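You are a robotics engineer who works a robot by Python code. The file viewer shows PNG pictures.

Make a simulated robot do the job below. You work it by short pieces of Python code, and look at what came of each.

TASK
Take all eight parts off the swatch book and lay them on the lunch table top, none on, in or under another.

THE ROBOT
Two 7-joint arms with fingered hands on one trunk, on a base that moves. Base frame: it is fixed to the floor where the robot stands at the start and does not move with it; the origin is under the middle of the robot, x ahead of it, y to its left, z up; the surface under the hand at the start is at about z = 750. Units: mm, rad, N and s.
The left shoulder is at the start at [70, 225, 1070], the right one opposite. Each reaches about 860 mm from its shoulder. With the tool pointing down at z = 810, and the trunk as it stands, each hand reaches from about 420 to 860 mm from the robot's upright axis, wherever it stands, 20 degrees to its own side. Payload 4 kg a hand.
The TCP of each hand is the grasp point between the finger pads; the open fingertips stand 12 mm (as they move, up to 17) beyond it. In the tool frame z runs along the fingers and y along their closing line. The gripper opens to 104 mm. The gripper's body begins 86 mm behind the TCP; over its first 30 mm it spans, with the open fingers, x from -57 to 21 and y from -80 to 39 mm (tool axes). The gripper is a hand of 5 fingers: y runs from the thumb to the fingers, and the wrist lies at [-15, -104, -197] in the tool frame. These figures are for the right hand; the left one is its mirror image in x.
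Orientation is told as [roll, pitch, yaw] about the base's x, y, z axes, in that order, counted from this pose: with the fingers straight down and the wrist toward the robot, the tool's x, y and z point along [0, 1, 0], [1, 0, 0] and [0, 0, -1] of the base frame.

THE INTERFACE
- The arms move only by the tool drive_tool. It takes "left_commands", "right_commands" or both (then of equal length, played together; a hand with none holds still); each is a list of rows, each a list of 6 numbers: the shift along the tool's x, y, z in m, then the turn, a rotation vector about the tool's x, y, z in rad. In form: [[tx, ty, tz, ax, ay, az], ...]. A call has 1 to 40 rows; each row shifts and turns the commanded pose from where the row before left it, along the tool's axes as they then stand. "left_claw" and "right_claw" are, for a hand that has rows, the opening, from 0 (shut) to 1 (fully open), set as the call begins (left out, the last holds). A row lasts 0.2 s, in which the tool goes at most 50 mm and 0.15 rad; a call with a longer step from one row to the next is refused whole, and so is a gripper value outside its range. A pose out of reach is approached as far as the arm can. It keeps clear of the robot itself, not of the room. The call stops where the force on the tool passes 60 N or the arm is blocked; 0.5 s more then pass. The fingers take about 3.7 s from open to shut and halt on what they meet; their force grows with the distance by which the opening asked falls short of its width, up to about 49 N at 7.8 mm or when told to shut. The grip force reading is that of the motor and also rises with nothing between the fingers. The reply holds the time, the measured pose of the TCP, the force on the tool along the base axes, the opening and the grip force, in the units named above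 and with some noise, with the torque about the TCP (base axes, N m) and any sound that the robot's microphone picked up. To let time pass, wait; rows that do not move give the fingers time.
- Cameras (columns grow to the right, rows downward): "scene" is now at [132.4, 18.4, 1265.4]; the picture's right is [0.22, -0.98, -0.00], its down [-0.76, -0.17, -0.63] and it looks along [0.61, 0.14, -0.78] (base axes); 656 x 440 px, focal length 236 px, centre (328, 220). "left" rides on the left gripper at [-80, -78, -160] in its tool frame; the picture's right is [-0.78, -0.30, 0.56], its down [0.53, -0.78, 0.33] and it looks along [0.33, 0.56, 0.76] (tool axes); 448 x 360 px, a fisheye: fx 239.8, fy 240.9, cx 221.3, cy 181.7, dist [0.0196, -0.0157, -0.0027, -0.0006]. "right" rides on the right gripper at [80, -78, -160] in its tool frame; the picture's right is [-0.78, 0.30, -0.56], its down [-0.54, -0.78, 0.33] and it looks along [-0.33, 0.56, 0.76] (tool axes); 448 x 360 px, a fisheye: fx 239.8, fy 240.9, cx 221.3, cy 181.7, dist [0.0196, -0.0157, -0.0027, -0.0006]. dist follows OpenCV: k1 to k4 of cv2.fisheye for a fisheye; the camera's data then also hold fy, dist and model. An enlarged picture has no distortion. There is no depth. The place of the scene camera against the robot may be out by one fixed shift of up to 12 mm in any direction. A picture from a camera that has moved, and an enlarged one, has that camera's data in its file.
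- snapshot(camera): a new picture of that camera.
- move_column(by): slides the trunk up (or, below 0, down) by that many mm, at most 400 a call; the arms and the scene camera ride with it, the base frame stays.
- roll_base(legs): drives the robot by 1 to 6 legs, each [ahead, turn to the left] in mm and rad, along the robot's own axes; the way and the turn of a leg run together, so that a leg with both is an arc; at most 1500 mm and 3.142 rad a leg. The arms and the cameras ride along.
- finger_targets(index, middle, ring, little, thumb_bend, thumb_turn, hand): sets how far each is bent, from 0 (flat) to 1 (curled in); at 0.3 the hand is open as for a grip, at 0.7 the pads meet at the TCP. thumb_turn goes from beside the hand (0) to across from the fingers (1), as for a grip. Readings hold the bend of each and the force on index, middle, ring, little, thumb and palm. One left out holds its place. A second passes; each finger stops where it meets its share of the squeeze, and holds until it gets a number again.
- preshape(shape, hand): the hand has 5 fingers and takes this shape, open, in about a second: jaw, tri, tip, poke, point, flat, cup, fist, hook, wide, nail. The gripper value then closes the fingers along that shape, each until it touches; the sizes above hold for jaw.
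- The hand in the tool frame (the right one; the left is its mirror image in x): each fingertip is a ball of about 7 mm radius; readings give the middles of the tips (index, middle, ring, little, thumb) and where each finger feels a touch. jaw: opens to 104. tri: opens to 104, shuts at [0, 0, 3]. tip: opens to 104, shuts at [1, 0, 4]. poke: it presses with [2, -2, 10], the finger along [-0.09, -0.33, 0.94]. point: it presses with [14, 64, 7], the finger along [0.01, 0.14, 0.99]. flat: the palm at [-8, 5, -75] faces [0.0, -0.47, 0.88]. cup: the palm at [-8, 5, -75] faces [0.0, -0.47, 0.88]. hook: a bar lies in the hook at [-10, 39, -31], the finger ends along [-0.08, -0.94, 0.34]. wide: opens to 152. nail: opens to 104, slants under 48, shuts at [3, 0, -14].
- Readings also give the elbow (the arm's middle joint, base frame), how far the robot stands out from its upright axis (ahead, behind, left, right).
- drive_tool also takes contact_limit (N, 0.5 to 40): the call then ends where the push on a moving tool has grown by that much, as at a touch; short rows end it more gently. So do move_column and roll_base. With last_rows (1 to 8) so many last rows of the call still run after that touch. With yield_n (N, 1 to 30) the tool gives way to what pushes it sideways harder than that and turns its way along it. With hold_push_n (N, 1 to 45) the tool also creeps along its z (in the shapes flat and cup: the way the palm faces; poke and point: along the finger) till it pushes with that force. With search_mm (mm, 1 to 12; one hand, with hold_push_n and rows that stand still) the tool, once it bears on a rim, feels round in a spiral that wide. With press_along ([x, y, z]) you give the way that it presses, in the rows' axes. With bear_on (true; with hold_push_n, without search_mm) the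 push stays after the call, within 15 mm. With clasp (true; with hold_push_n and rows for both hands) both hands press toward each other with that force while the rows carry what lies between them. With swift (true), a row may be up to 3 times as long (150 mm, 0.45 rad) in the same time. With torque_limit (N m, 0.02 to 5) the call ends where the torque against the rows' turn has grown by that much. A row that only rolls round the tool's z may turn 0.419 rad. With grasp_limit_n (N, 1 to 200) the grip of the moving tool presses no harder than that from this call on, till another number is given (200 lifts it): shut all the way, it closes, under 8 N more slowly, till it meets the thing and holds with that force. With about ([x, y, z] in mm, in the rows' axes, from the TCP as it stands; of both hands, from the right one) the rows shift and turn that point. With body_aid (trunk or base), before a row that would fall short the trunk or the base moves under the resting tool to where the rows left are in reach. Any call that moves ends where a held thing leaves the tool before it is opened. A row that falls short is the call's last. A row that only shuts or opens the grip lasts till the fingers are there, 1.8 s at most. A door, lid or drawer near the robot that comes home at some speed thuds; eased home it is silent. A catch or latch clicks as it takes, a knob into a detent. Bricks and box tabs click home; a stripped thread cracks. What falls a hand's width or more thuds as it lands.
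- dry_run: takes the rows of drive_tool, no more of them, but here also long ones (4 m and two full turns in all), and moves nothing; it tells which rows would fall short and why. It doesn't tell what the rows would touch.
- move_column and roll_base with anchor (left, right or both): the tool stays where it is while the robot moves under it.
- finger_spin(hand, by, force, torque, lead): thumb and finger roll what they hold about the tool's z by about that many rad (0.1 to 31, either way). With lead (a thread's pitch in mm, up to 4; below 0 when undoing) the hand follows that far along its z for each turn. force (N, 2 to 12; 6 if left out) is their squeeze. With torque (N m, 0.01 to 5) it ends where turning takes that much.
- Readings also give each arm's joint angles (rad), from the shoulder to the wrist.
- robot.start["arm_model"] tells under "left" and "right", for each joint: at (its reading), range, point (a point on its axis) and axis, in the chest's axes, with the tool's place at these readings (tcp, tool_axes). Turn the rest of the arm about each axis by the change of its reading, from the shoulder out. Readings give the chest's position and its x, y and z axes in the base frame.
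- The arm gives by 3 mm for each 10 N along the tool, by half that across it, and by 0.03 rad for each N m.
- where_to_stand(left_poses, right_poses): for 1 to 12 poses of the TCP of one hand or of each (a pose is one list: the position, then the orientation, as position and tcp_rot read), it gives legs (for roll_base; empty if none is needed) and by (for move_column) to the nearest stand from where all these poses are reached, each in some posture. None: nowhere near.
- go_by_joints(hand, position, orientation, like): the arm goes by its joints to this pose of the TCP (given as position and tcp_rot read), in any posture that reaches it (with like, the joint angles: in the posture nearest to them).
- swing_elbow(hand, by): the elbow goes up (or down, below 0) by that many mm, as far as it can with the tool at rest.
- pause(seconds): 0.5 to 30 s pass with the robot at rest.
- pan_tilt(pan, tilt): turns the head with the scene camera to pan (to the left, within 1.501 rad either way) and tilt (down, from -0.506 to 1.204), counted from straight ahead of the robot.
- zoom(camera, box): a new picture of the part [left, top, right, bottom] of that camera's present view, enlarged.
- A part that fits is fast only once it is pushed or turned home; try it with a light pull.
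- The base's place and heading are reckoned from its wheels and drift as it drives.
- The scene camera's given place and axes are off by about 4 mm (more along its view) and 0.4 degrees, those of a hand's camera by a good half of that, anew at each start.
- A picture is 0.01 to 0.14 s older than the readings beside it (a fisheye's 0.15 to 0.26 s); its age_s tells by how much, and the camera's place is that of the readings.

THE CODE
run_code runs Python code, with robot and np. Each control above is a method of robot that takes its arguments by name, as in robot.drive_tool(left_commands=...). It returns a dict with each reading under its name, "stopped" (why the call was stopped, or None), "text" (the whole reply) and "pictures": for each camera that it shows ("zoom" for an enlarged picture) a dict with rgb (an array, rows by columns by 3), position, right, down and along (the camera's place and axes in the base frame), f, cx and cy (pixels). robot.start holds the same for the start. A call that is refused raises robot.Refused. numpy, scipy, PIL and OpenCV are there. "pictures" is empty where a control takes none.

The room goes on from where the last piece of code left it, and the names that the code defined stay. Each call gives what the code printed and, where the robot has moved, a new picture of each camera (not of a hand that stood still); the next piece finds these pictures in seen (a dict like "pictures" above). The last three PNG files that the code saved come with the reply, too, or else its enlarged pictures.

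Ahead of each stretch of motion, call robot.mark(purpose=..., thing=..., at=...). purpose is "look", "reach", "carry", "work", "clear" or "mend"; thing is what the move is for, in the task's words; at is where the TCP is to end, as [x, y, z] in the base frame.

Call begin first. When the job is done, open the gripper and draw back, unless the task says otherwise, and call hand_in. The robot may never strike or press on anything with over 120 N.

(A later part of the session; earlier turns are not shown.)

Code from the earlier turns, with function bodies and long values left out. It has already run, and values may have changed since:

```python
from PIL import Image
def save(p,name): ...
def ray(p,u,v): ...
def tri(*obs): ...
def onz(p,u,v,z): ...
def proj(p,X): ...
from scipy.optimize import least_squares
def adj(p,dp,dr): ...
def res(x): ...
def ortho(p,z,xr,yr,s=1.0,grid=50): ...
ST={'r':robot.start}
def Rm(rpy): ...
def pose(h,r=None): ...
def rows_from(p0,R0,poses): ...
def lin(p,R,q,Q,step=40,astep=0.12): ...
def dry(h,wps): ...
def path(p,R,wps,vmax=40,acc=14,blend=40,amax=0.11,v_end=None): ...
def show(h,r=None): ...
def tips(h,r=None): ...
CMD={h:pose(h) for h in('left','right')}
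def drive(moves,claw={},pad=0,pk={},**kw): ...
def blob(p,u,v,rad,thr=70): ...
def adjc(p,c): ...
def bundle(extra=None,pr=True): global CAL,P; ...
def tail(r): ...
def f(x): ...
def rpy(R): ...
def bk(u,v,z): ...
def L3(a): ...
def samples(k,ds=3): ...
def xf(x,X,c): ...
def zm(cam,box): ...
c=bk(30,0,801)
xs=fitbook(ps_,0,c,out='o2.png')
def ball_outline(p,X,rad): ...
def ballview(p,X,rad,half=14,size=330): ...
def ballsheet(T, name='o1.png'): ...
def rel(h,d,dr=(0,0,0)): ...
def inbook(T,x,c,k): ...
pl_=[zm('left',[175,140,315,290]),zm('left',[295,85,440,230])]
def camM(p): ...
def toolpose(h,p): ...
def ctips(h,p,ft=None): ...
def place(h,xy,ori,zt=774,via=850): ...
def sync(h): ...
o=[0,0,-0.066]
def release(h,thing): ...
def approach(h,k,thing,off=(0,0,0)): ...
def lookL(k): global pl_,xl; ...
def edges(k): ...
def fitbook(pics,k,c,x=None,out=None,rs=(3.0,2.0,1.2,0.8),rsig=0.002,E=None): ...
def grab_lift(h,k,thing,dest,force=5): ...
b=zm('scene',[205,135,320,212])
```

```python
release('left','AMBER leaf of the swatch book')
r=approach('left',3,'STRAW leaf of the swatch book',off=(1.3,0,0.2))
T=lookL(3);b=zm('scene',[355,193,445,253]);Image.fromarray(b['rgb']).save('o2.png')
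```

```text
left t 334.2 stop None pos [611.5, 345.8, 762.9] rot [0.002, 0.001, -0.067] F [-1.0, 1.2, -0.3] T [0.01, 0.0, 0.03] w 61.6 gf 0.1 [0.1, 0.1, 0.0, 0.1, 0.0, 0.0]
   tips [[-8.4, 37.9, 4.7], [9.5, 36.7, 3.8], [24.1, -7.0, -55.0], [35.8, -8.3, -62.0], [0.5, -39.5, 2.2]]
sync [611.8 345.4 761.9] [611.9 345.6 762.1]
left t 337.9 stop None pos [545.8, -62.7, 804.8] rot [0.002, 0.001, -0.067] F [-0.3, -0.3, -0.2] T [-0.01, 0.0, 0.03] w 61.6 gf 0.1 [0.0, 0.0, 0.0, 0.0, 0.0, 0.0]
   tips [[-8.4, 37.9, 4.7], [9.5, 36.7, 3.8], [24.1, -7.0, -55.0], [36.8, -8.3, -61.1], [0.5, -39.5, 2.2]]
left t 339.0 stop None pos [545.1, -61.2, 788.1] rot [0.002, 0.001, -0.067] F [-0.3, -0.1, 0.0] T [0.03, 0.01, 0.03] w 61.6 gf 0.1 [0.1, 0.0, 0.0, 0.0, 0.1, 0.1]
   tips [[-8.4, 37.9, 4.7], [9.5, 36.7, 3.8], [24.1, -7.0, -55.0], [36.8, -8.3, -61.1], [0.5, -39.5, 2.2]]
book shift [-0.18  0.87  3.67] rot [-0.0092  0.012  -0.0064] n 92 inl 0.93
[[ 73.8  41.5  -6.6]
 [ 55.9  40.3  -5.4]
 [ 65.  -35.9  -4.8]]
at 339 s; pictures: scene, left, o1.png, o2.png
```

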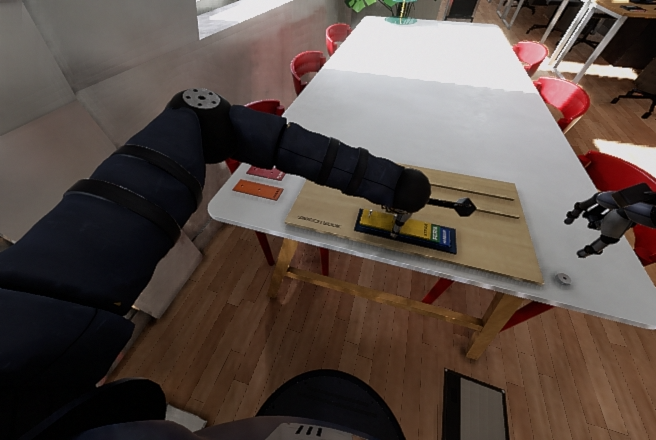

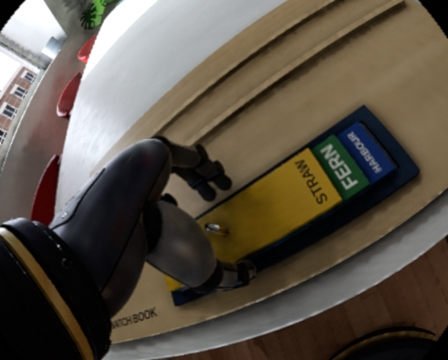

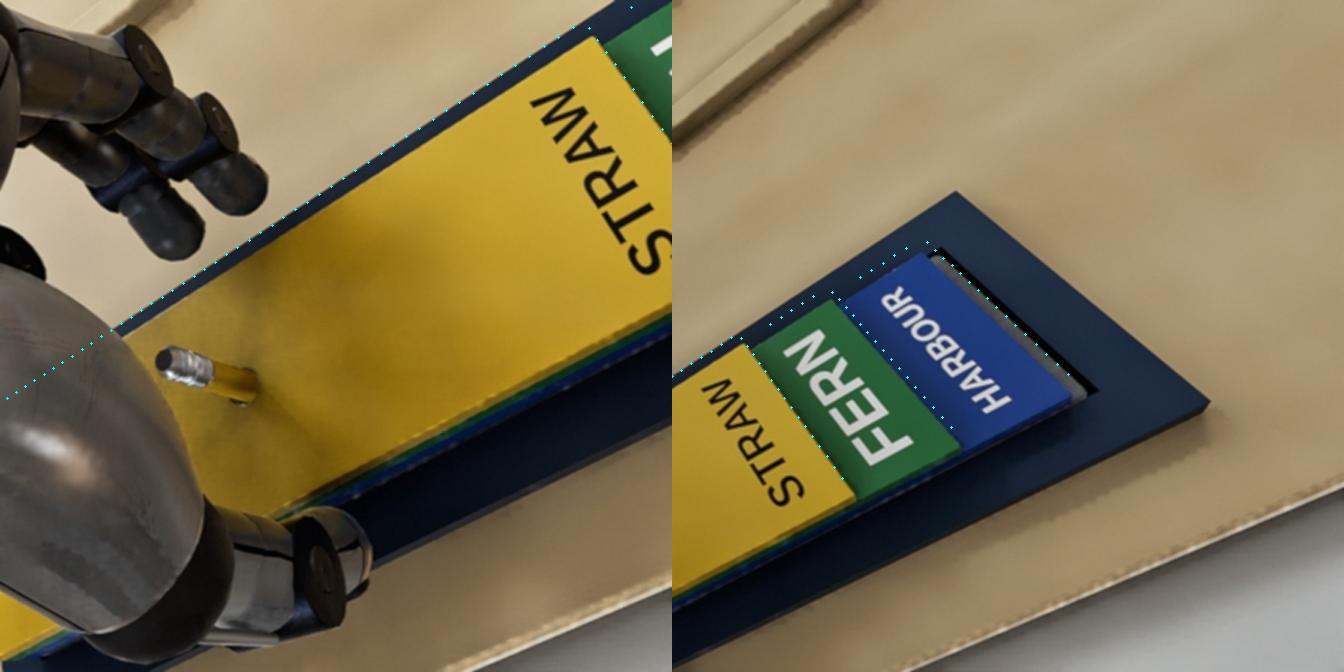

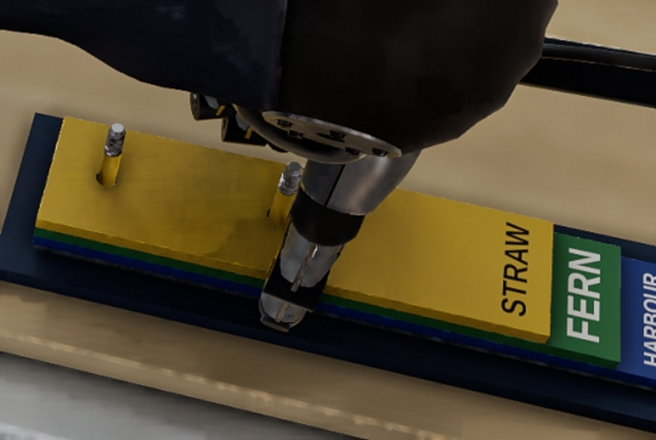

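```python
for k_ in('robot x, y, heading','chest position','chest axes','head pan, tilt','left_joint angles'):print(k_,ST['r'][k_])
def pnp(obs,x0,rsig=0.003):
    def f(x):return np.r_[np.concatenate([proj(p,xf(x,bk(*m)[None],c))[0]-[u,v] for p,u,v,m in obs]),(x-x0)[:3]/6,(x-x0)[3:]/rsig]
    s=least_squares(f,x0,x_scale=[1,1,1,.01,.01,.01]);print('pnp',s.x.round(4),np.abs(s.fun).max().round(1));return s.x
x0=np.array([0.7,-0.8,-2,-0.009,0.012,-0.0064])
ob=[(pl_[0],593/1.5,37/1.5,(152,25,786)),(pl_[1],(745-672)/1.5,344/1.5,(152,25,786)),(pl_[1],(857-672)/1.5,497/1.5,(152,-25,786)),(pl_[1],(833-672)/1.5,299/1.5,(176,25,781)),(pl_[1],(961-672)/1.5,447/1.5,(176,-25,781)),(pl_[1],(924-672)/1.5,253/1.5,(200,25,776)),(pl_[1],(1072-672)/1.5,396/1.5,(200,-25,776)),(pl_[0],243/1.5,387/1.5,(60,0,786))]
x1=pnp(ob,x0);print(inbook(ctips('left',pl_[0]),x1,c,3))
xl=fitbook(pl_,3,c,x=x1,rs=(1.2,0.8),out='o1.png');print(inbook(ctips('left',pl_[0]),xl,c,3),toolpose('left',pl_[0])[0],CMD['left'][0])
xs=fitbook([b,zm('scene',[395,205,465,252])],3,c,x=xs,out='o3.png')
la=zm('left',[185,160,245,215]);lb=zm('left',[215,245,275,300]);sa=zm('scene',[370,200,425,242])
ballsheet(ctips('left',la),'o2.png')
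```

```text
robot x, y, heading [1.8, -1.0, -0.001]
chest position [1.1, -0.1, 1067.5]
chest axes [[1.0, 0.0, -0.0001], [0.0, 1.0, 0.0002], [0.0001, -0.0002, 1.0]]
head pan, tilt [0.222, 0.894]
left_joint angles [1.635, 0.136, -1.897, 1.646, 0.932, -1.23, 1.653]
pnp [-0.3788  0.8251 -2.5054 -0.0061  0.0118 -0.0061] 2.0
[[ 73.9  41.6  -0.3]
 [ 56.   40.4   0.8]
 [ 65.1 -35.8   1.5]]
book shift [ 0.84  0.5  -3.46] rot [-0.0059  0.0118 -0.0062] n 121 inl 0.99
[[ 73.7  40.4   0.7]
 [ 55.8  39.1   1.8]
 [ 64.8 -37.1   2.4]] [545.13350725 -61.21725621 787.8025048 ] [543.49591911 -62.17842846 788.2       ]
book shift [ 2.28  0.46 -2.36] rot [-0.0129  0.0175 -0.0106] n 168 inl 0.96
[(np.float64(73.7), np.float64(40.4), np.float64(-14.3)), (np.float64(55.8), np.float64(39.1), np.float64(-13.2)), (np.float64(64.8), np.float64(-37.1), np.float64(-12.6))]
at 339 s; pictures: o1.png, o3.png, o2.png
```

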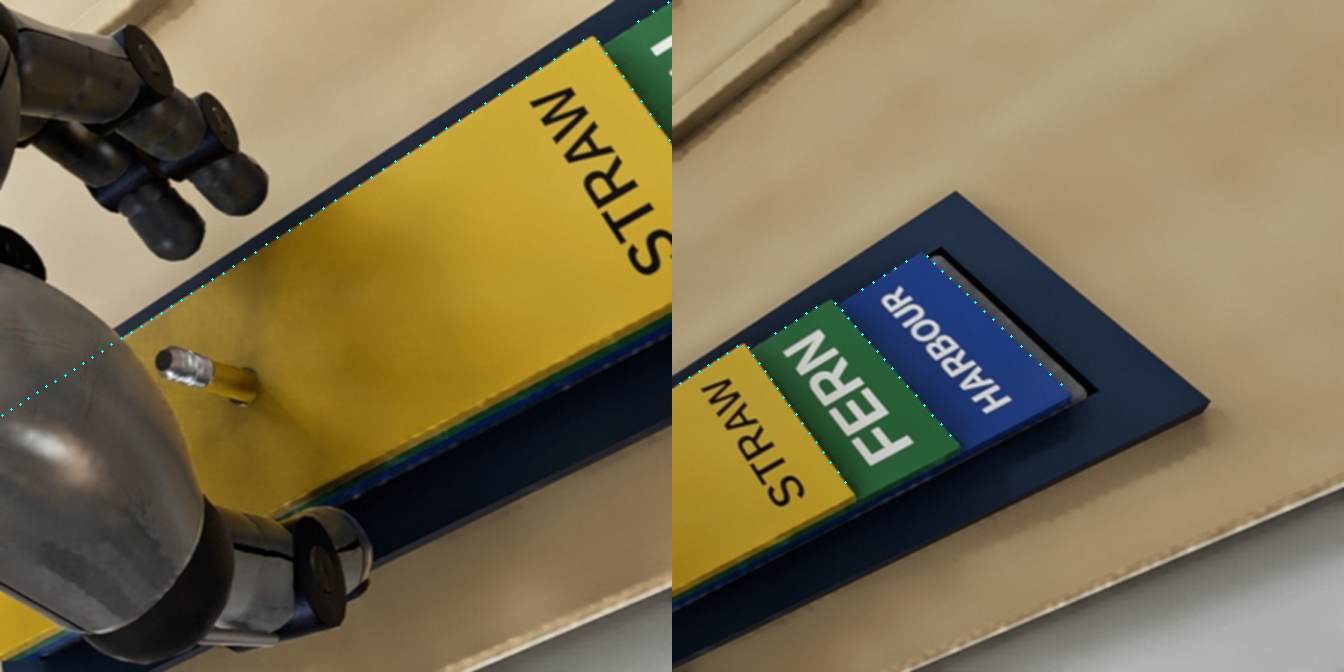

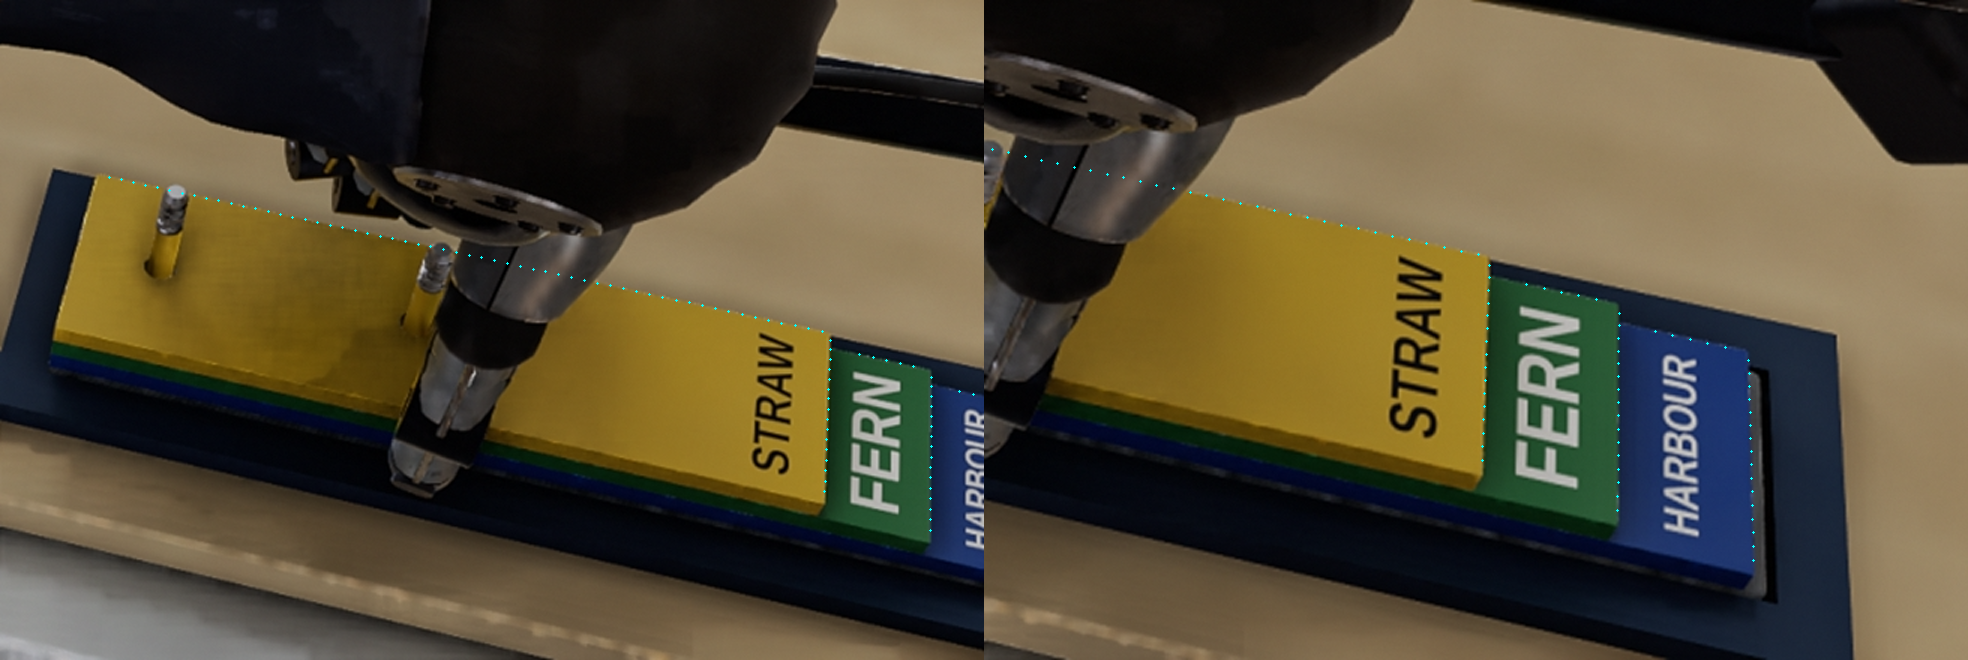

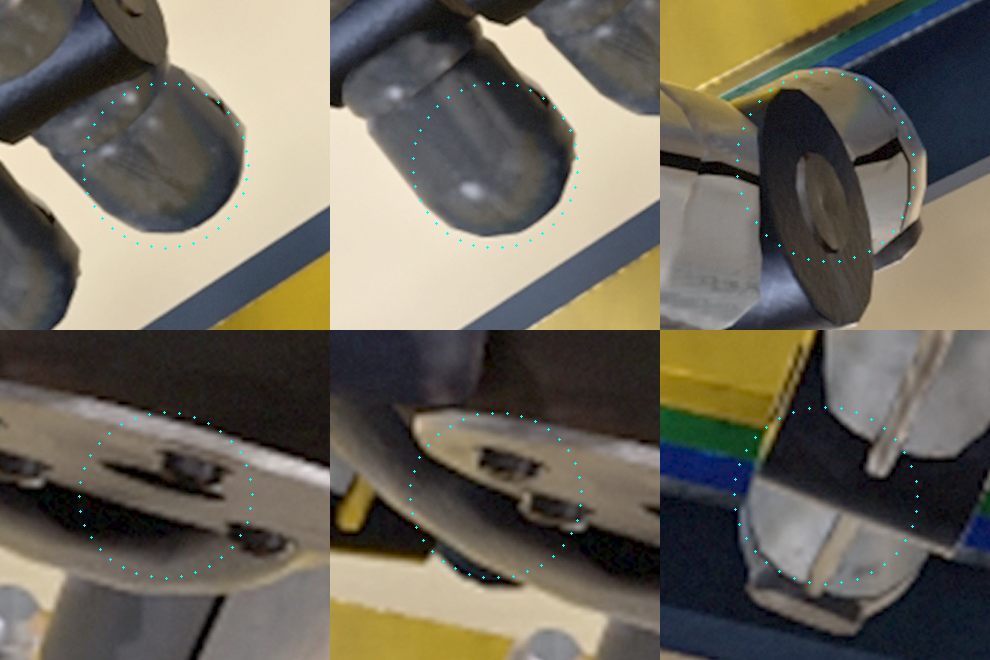

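```python
r=drive({'left':[rel('left',[-2.2,-0.6,-1.7])]})
pl_=[zm('left',[175,140,315,290]),zm('left',[285,85,430,230])]
xl=fitbook(pl_,3,c,x=xl,rs=(1.6,1.2,0.8));T=inbook(ctips('left',pl_[0]),xl,c,3);print(T)
if abs(T[:,2].mean()+0.4)<1.5:
    r=grab_lift('left',3,'STRAW leaf of the swatch book',[533,346,762])
    a=zm('left',[155,110,365,310]);b=zm('scene',[350,180,450,247])
```

```text
left t 339.7 stop None pos [542.5, -63.4, 785.7] rot [0.0, 0.001, -0.058] F [-0.6, -0.4, 0.9] T [0.03, 0.02, -0.02] w 61.6 gf 0.1 [0.0, 0.0, 0.1, 0.0, 0.0, 0.0]
   tips [[-8.4, 37.9, 4.7], [9.5, 36.7, 3.8], [24.1, -7.0, -55.0], [36.8, -8.3, -61.1], [0.5, -39.5, 2.2]]
book shift [ 2.51 -0.27 -2.42] rot [-0.0065  0.0118 -0.0049] n 118 inl 0.94
[[ 74.8  36.8  -4.2]
 [ 56.9  35.5  -3.2]
 [ 66.4 -40.6  -2.5]]
at 340 s; pictures: scene, 177_zoom.png, 178_zoom.png
```

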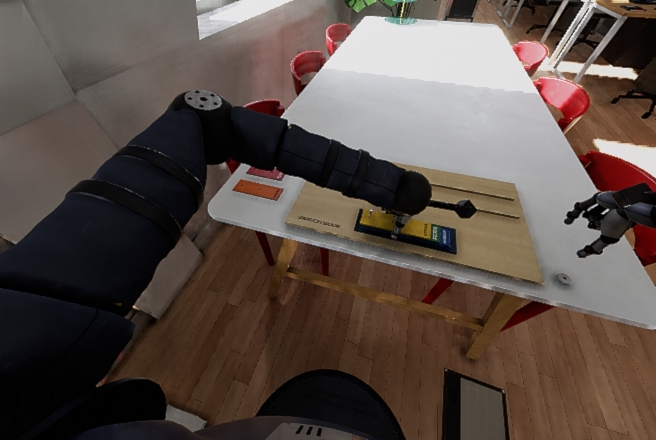

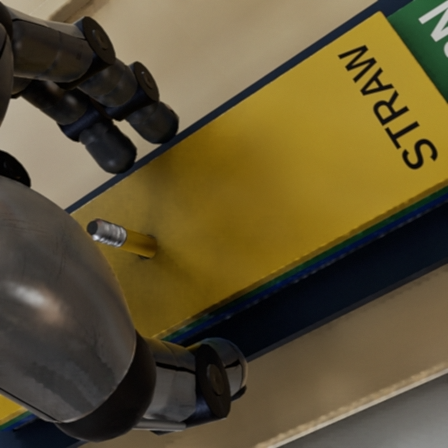

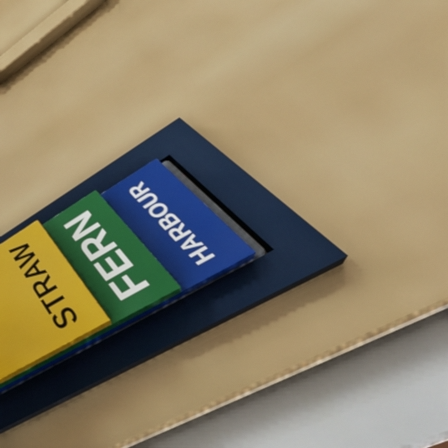

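```python
pl_=[zm('left',[175,140,315,290]),zm('left',[285,85,430,230])]
xl=fitbook(pl_,3,c,x=xl,rs=(1.6,1.2,0.8),out='o1.png');T=inbook(ctips('left',pl_[0]),xl,c,3);print(T,toolpose('left',pl_[0])[0],CMD['left'][0])
xs=fitbook([zm('scene',[355,193,445,253]),zm('scene',[395,205,465,252])],3,c,x=xs,rs=(1.6,1.2,0.8))
la=zm('left',[185,160,245,215]);lb=zm('left',[215,245,275,300]);sa=zm('scene',[370,200,425,242])
ballsheet(ctips('left',la),'o2.png')
rz=zm('right',[0,60,70,150]);Image.fromarray(rz['rgb']).save('o3.png')
```

```text
book shift [ 2.49 -0.27 -2.6 ] rot [-0.0071  0.0119 -0.0036] n 119 inl 0.94
[[ 74.9  36.8  -4.1]
 [ 57.   35.5  -3.1]
 [ 66.3 -40.7  -2.4]] [543.15248082 -63.13483825 783.95356222] [541.29591911 -62.77842846 786.5       ]
book shift [ 2.8   0.33 -2.83] rot [-0.0131  0.0175 -0.0102] n 177 inl 0.91
[(np.float64(74.9), np.float64(36.8), np.float64(-19.1)), (np.float64(57.0), np.float64(35.5), np.float64(-18.1)), (np.float64(66.3), np.float64(-40.7), np.float64(-17.4))]
at 340 s; pictures: o1.png, o2.png, o3.png
```

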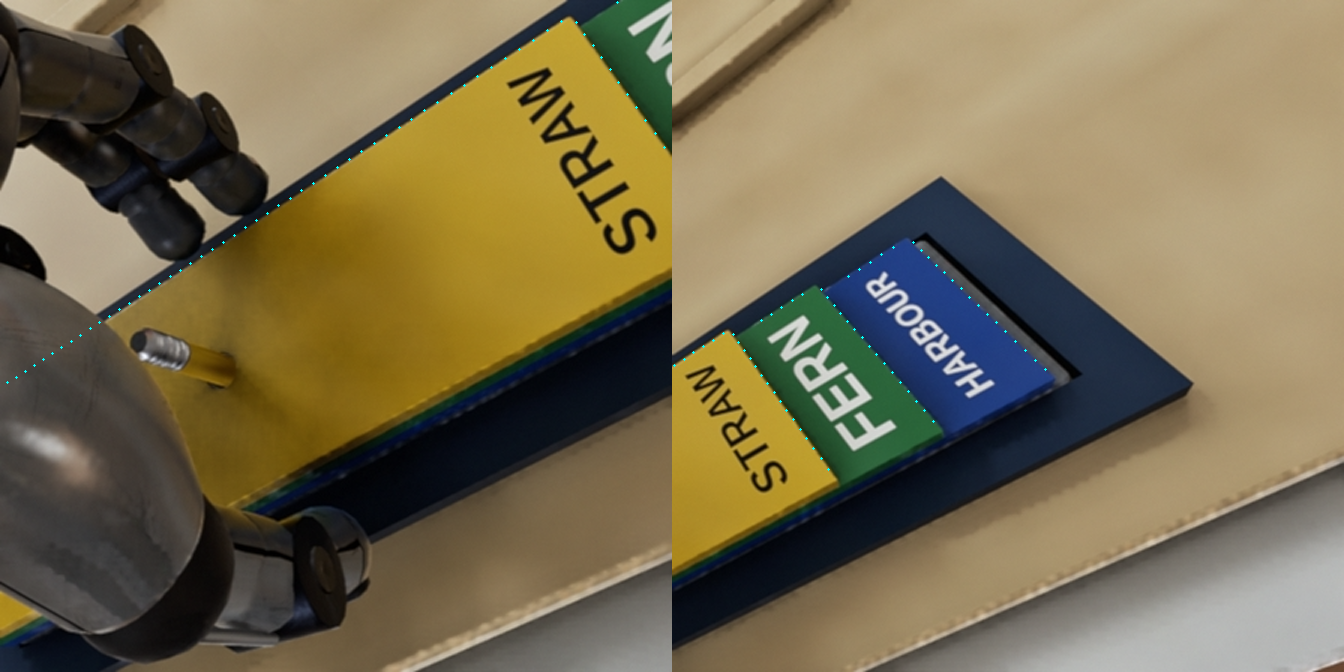

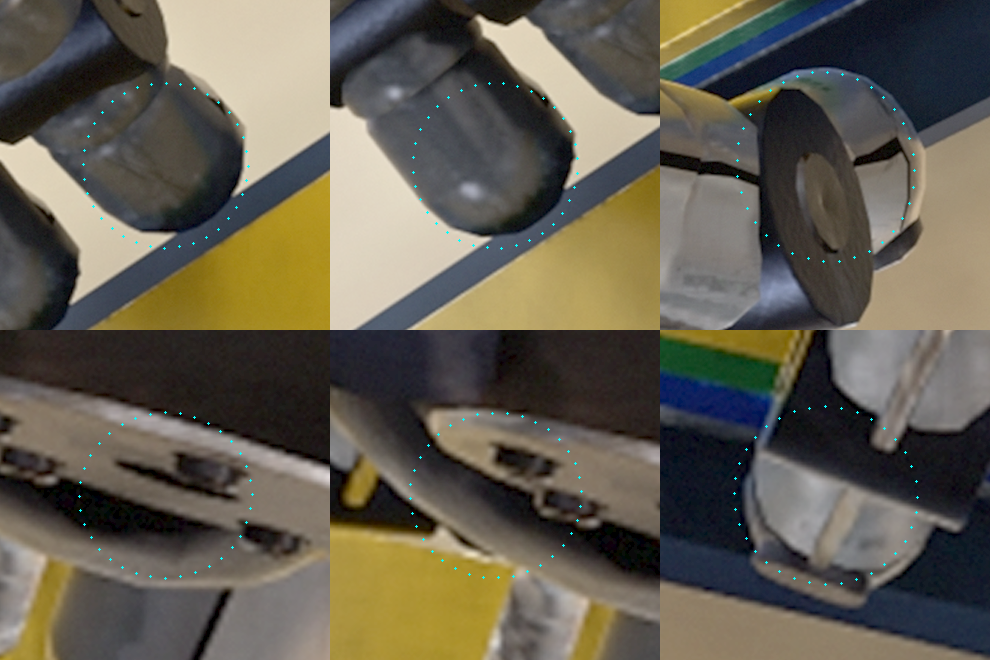

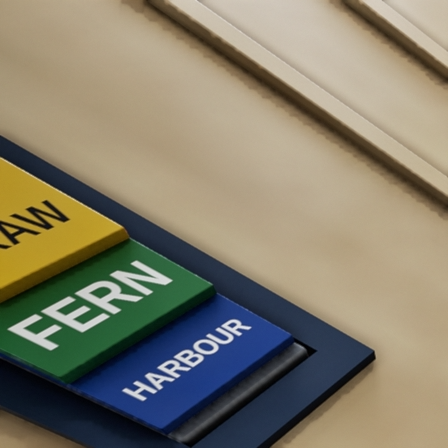

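```python
r=drive({'left':[rel('left',[0,0,1.9])]},pad=1)
pl_=[zm('left',[175,140,315,290]),zm('left',[285,85,430,230])]
xl=fitbook(pl_,3,c,x=xl,rs=(1.6,1.2,0.8),out='o1.png');T=inbook(ctips('left',pl_[0]),xl,c,3);print(T)
```

```text
left t 340.3 stop None pos [542.8, -62.9, 789.0] rot [0.002, 0.001, -0.058] F [-0.2, -0.1, 0.7] T [0.0, -0.05, 0.04] w 61.6 gf 0.1 [0.0, 0.1, 0.0, 0.0, 0.0, 0.0]
   tips [[-8.4, 37.9, 4.7], [9.5, 36.7, 3.8], [24.1, -7.0, -55.0], [36.8, -8.3, -61.1], [0.5, -39.5, 2.2]]
book shift [ 3.07  0.32 -2.68] rot [-0.0067  0.0119 -0.0041] n 119 inl 1.0
[[ 74.5  36.1  -1.9]
 [ 56.6  34.8  -0.8]
 [ 66.1 -41.3  -0. ]]
at 340 s; pictures: scene, o1.png
```

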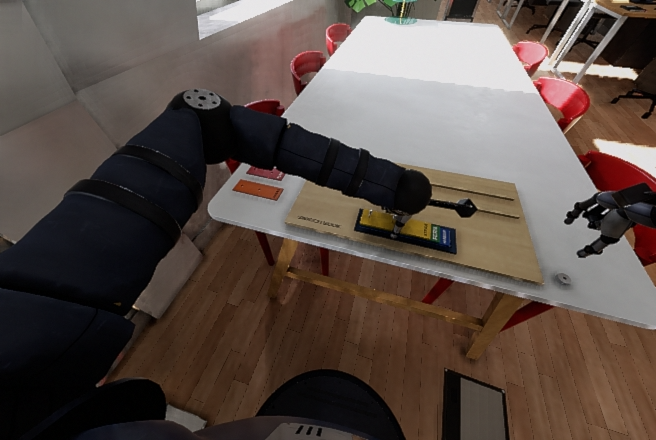

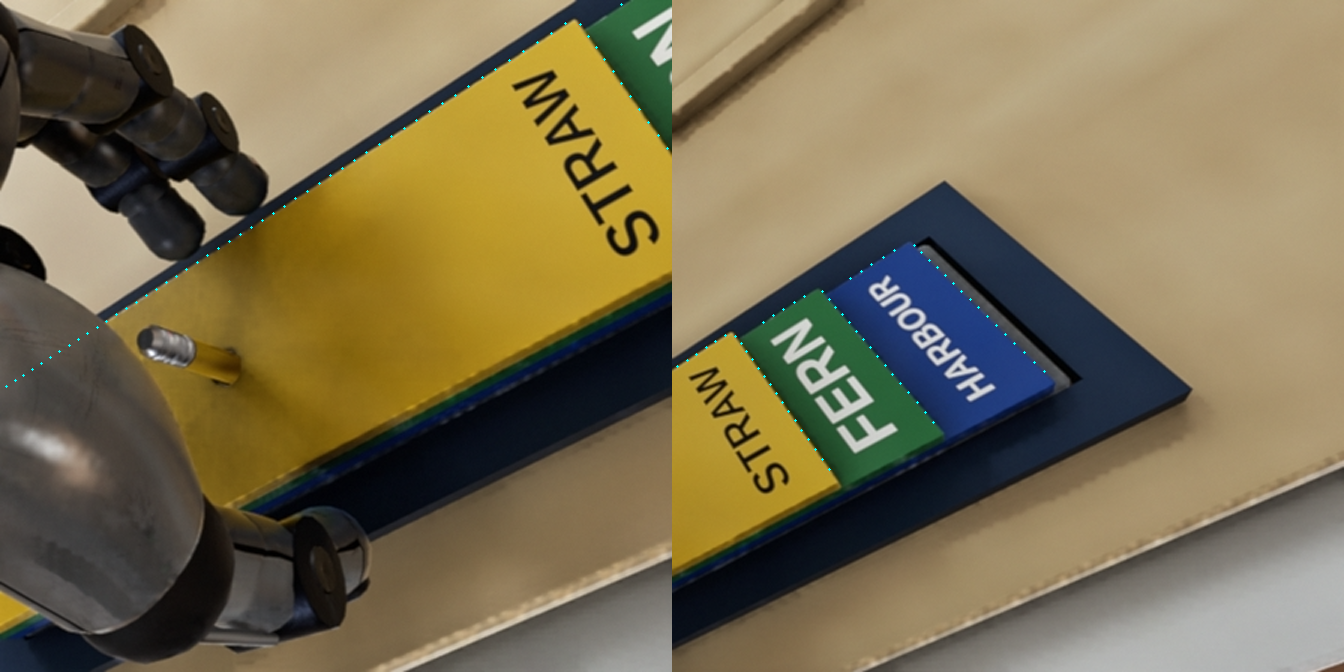

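```python
r=grab_lift('left',3,'STRAW leaf of the swatch book',[533,346,762])
a=zm('left',[155,110,365,310]);b=zm('scene',[350,180,450,247])
```

```text
left t 342.1 stop None pos [543.1, -62.9, 789.1] rot [0.002, 0.001, -0.058] F [1.4, -0.1, 0.3] T [0.03, -0.03, -0.01] w 46.2 gf 5.1 [2.3, 2.7, 0.0, 0.0, 3.8, 0.0]
   tips [[-9.1, 29.9, 3.9], [8.3, 29.5, 4.2], [25.1, -7.0, -61.0], [35.5, -8.1, -67.9], [-0.5, -30.8, 3.3]]
[[-9.3, 24.7, 4.5], [8.6, 24.8, 3.4], None, None, [-0.4, -24.6, 4.6]] [1.01, 0.33, 0.14]
left t 343.4 stop stopped in row 5 (left hand): the held thing left the tool; the commanded pose is now the measured one pos [542.4, -62.7, 804.7] rot [0.002, 0.001, -0.058] F [0.6, 0.5, -0.1] T [0.01, 0.03, 0.02] w 37.2 gf 0.1 [0.1, 0.0, 0.0, 0.0, 0.0, 0.0]
   tips [[-9.0, 24.5, 2.6], [8.7, 24.2, 2.8], [25.2, -5.2, -64.1], [37.0, -5.4, -69.0], [0.0, -23.5, 2.2]]
None
at 344 s; pictures: scene, left, 194_zoom.png, 195_zoom.png
```

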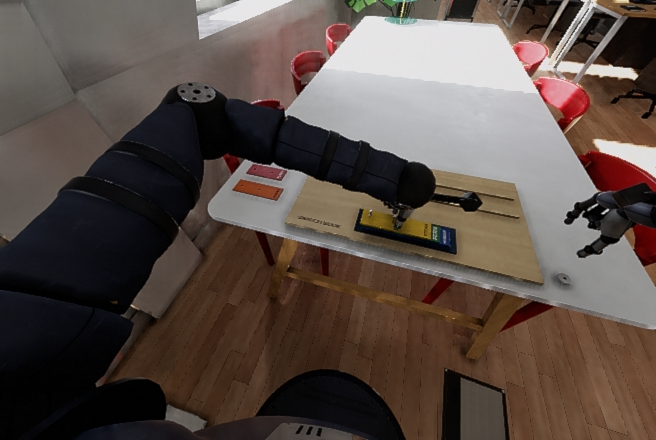

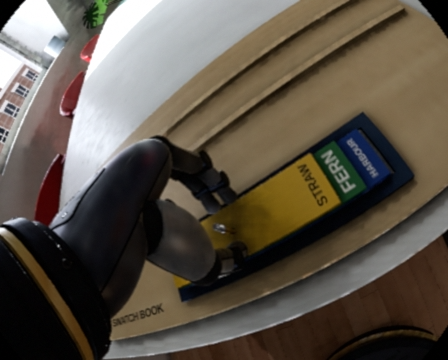

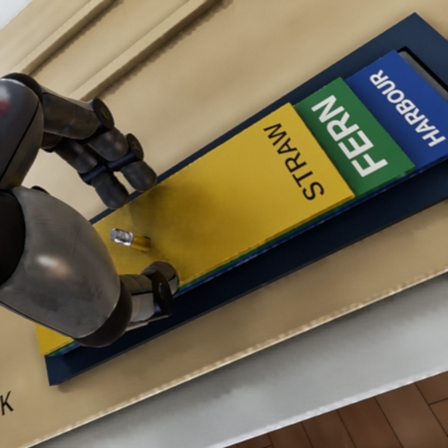

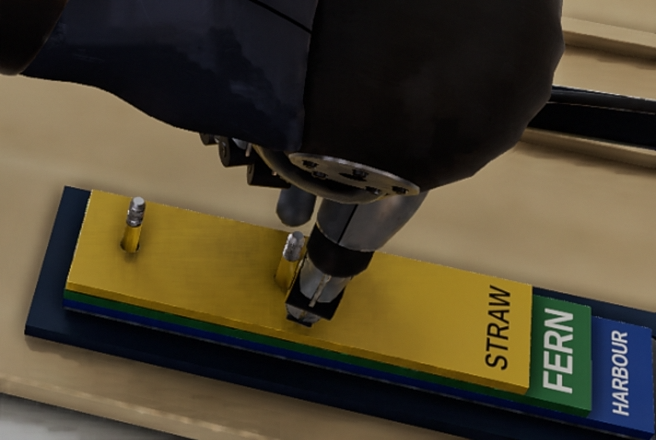

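```python
robot.mark(purpose='mend',thing='STRAW leaf of the swatch book',at=[543,-61,787])
r=drive({'left':[]},claw={'left':61/104},pad=3);sync('left')
r=drive({'left':[([542.9,-60.5,787.0],[0.001,0,-0.066])]},pk=dict(vmax=5,acc=4),contact_limit=3,pad=1)
pl_=[zm('left',[175,140,315,290]),zm('left',[285,85,430,230])]
xl=fitbook(pl_,3,c,x=np.array([2,0.3,-3,-0.0067,0.012,-0.005]),rs=(1.6,1.2,0.8),out='o1.png');T=inbook(ctips('left',pl_[0]),xl,c,3);print(T)
```

```text
left t 345.1 stop None pos [542.6, -62.8, 804.5] rot [0.002, 0.001, -0.058] F [0.7, 0.6, -0.2] T [0.02, 0.01, 0.02] w 59.8 gf 0.1 [0.1, 0.0, 0.1, 0.1, 0.0, 0.0]
   tips [[-9.5, 37.3, 3.9], [9.4, 36.2, 4.0], [24.9, -7.3, -54.6], [35.6, -8.2, -61.8], [0.0, -37.6, 3.0]]
sync [542.6 -63.  804.1] [542.4 -62.7 804.7]
left t 346.6 stop None pos [541.3, -59.9, 787.0] rot [0.002, 0.002, -0.068] F [-0.5, -0.3, 0.0] T [0.02, 0.04, 0.02] w 59.8 gf 0.1 [0.0, 0.1, 0.0, 0.0, 0.0, 0.0]
   tips [[-9.5, 37.3, 3.9], [9.4, 36.2, 4.0], [24.9, -7.3, -54.6], [35.6, -8.2, -61.8], [0.0, -37.6, 3.0]]
book shift [ 2.23 -0.8  -3.92] rot [-0.0063  0.012  -0.0054] n 120 inl 1.0
[[ 72.6  35.2  -0.8]
 [ 53.7  34.2  -0.7]
 [ 63.  -39.6  -0.6]]
at 347 s; pictures: scene, left, o1.png
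```

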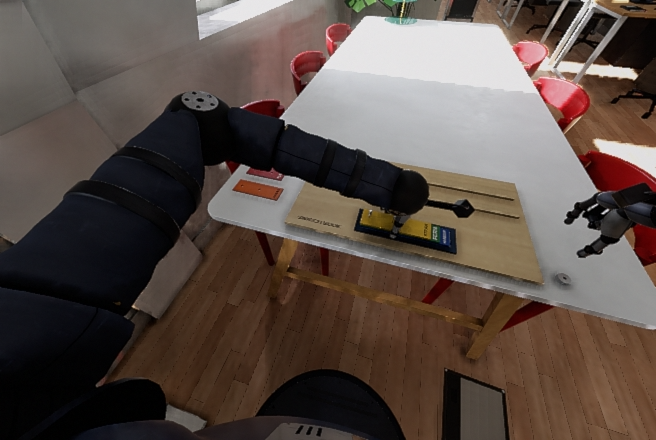

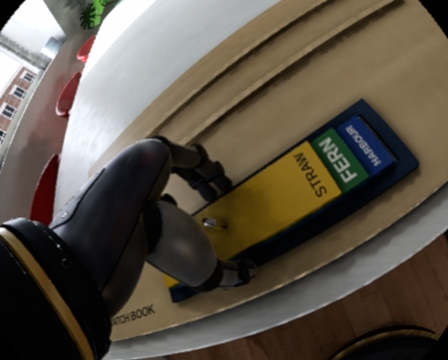

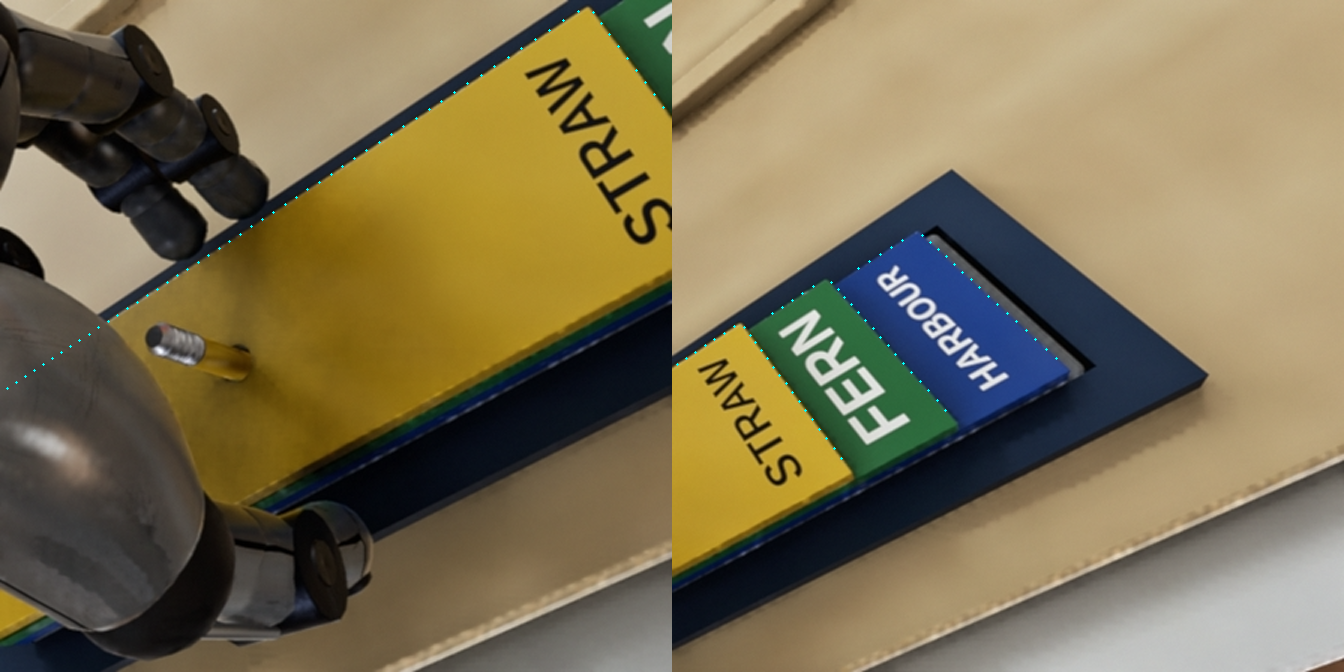

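```python
r=drive({'left':[rel('left',[0.3,0,-0.7])]},claw={'left':0.0},pad=4,grasp_limit_n=7);print(r.get('left_touch'),r.get('left_mean force'))
pl_=[zm('left',[175,140,315,290]),zm('left',[285,85,430,230])]
xl=fitbook(pl_,3,c,x=xl,rs=(1.6,1.2,0.8),out='o1.png');T=inbook(ctips('left',pl_[0]),xl,c,3);print(T)
```

```text
left t 348.7 stop None pos [541.8, -60.2, 786.6] rot [0.002, 0.002, -0.068] F [1.4, 0.3, 1.6] T [0.0, 0.01, 0.02] w 44.8 gf 6.6 [3.3, 4.0, 0.0, 0.0, 6.3, 0.0]
   tips [[-9.2, 28.7, 4.1], [7.9, 29.5, 3.8], [25.3, -6.2, -64.1], [35.4, -6.8, -68.1], [-0.2, -31.6, 3.5]]
[[-8.8, 23.4, 3.9], [8.7, 24.0, 4.5], None, None, [0.1, -26.4, 3.4]] [0.58, 0.12, 0.43]
book shift [ 1.62 -0.96 -4.56] rot [-0.0063  0.012  -0.0054] n 119 inl 0.92
[[ 72.3  27.7  -0.8]
 [ 55.2  28.6  -0.3]
 [ 63.2 -32.6  -0.8]]
at 349 s; pictures: scene, left, o1.png
```

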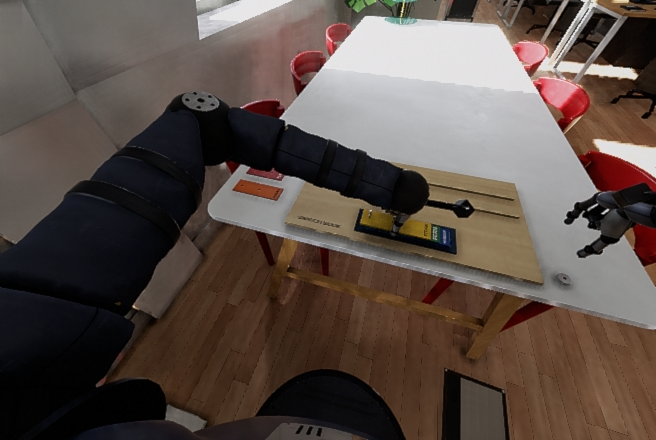

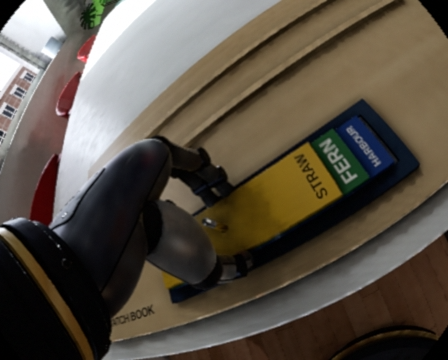

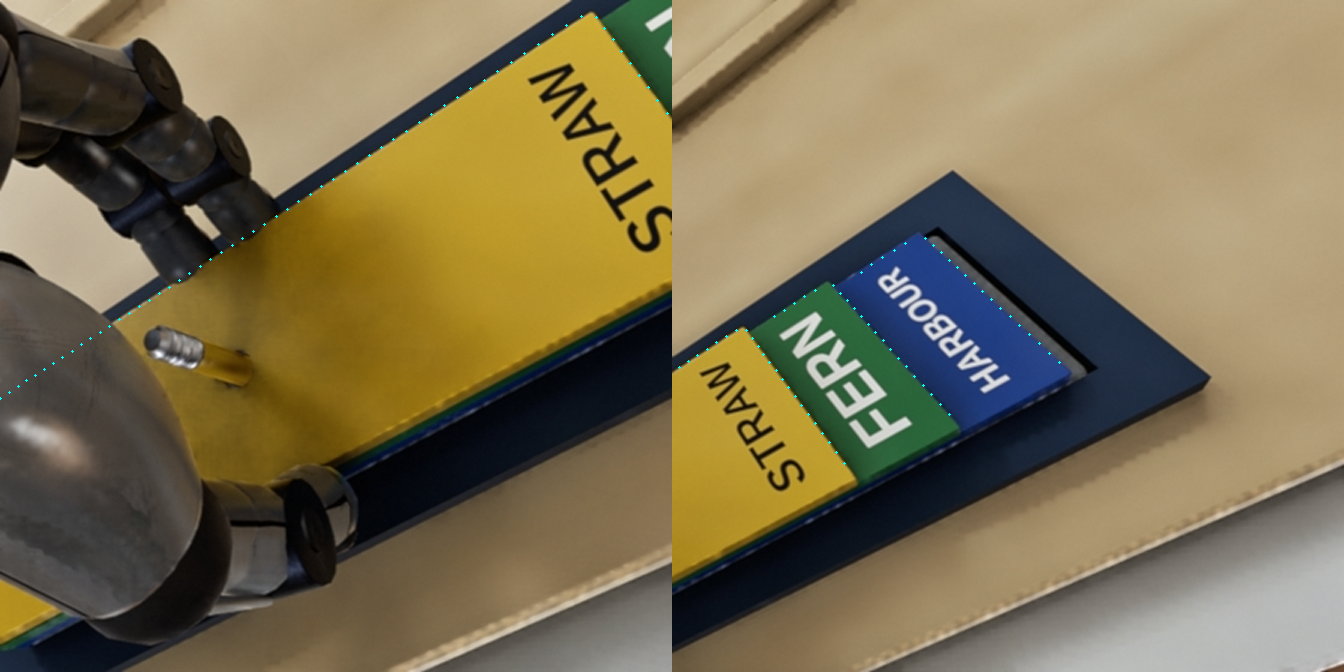

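```python
robot.mark(purpose='carry',thing='STRAW leaf of the swatch book',at=[533,346,762])
r=drive({'left':[rel('left',[0,0,12])]},pk=dict(vmax=3,acc=1.5),contact_limit=5);print(r.get('left_touch'))
a=zm('left',[155,110,365,310]);b=zm('scene',[350,185,450,252])
```

```text
left t 350.2 stop None pos [543.5, -61.0, 797.4] rot [0.002, 0.002, -0.068] F [2.6, 0.6, -1.3] T [0.0, -0.01, -0.03] w 44.3 gf 6.4 [4.1, 4.2, 0.1, 0.0, 6.0, 0.1]
   tips [[-9.5, 30.3, 3.9], [8.3, 30.3, 4.8], [25.0, -4.5, -65.2], [36.8, -4.6, -70.4], [-0.2, -31.6, 3.5]]
[[-8.8, 24.9, 3.3], [7.8, 25.4, 5.5], None, None, [-0.7, -25.1, 3.0]]
at 350 s; pictures: scene, left, 208_zoom.png, 209_zoom.png
```

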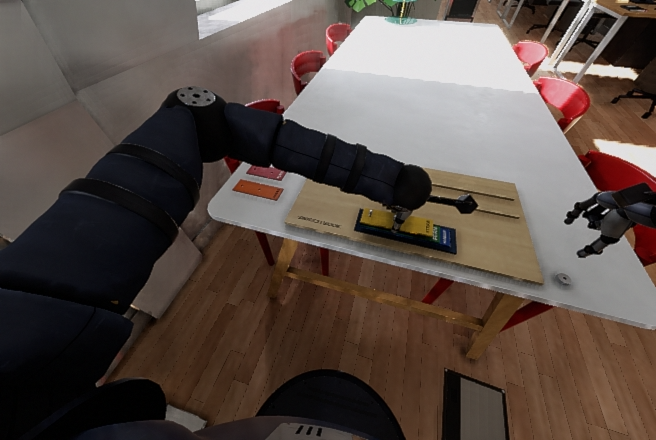

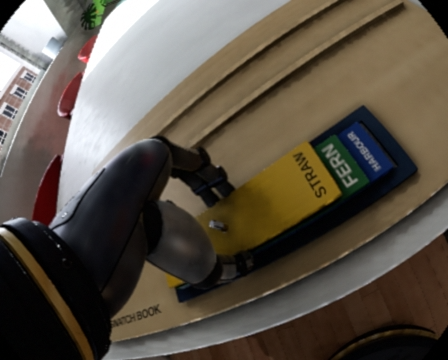

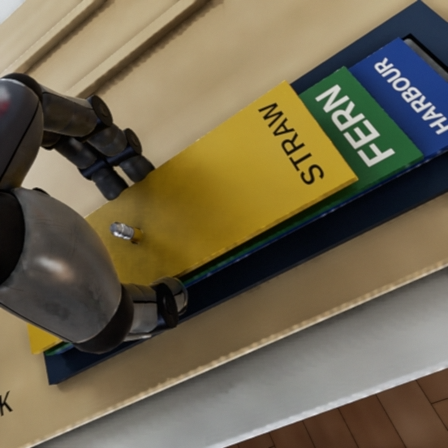

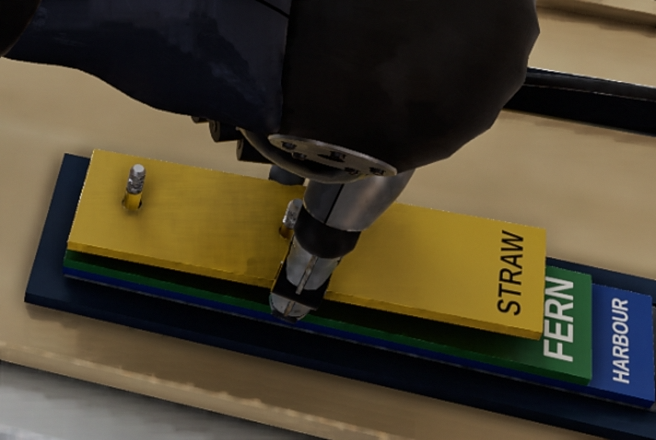

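```python
r=drive({'left':[rel('left',[1.0,0,3]),rel('left',[1.0,0,30])]},pk=dict(vmax=3.5,acc=1.5,blend=2),contact_limit=5);print(r.get('left_touch'))
a=zm('left',[155,110,365,310]);b=zm('scene',[350,180,450,247])
```

```text
left t 352.6 stop None pos [544.0, -61.3, 828.3] rot [0.002, 0.003, -0.07] F [-0.9, -0.3, -0.4] T [0.02, 0.01, 0.0] w 44.9 gf 7.0 [3.3, 3.5, 0.0, 0.0, 6.8, 0.0]
   tips [[-8.7, 28.9, 4.2], [9.1, 28.4, 3.8], [25.0, -4.5, -65.2], [36.8, -4.6, -70.4], [-1.5, -32.0, 2.9]]
[[-9.3, 23.3, 3.9], [8.8, 23.9, 3.7], None, None, [-1.2, -25.5, 3.2]]
at 353 s; pictures: scene, left, 212_zoom.png, 213_zoom.png
```

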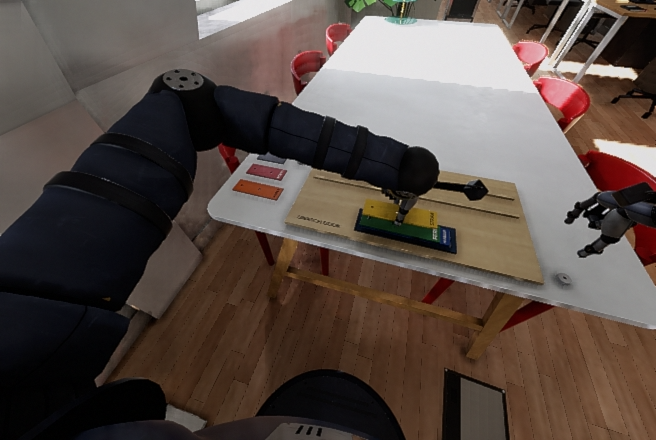

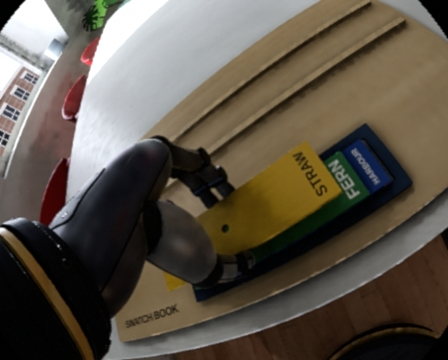

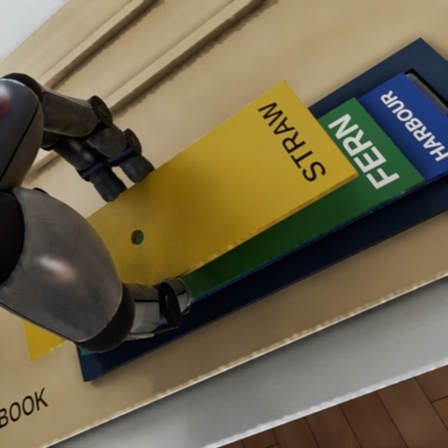

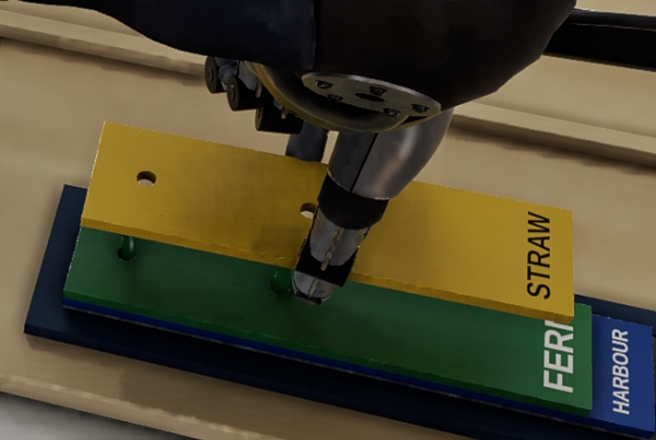

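```python
r=place('left',[532,345],o,zt=769)
a=zm('left',[145,80,365,320]);b=zm('scene',[195,145,320,230])
```

```text
left t 356.0 stop None pos [533.1, 345.6, 769.1] rot [0.0, 0.003, -0.07] F [0.3, -0.4, -0.4] T [0.03, -0.03, 0.01] w 43.7 gf 6.6 [2.9, 3.7, 0.0, 0.1, 6.7, 0.1]
   tips [[-8.7, 28.9, 4.2], [9.1, 28.4, 3.8], [25.0, -4.5, -65.2], [36.8, -4.6, -70.4], [0.6, -32.7, 2.4]]
left t 357.6 stop stopped in row 6 (left hand): the force on the tool changed by as much as was asked; the commanded pose now lies on the row's line, as far along as the tool got pos [532.8, 344.4, 761.8] rot [0.001, 0.002, -0.068] F [-0.5, -0.1, 1.1] T [0.01, -0.02, 0.04] w 45.0 gf 7.3 [3.1, 4.7, 0.0, 0.1, 7.0, 0.0]
   tips [[-8.7, 28.9, 4.2], [7.8, 28.8, 4.3], [25.0, -4.5, -65.2], [36.8, -4.6, -70.4], [0.6, -32.7, 2.4]]
[[-9.4, 23.8, 4.8], [9.1, 25.0, 5.5], None, None, [0.1, -25.5, 3.8]]
at 358 s; pictures: scene, left, 217_zoom.png, 218_zoom.png
```

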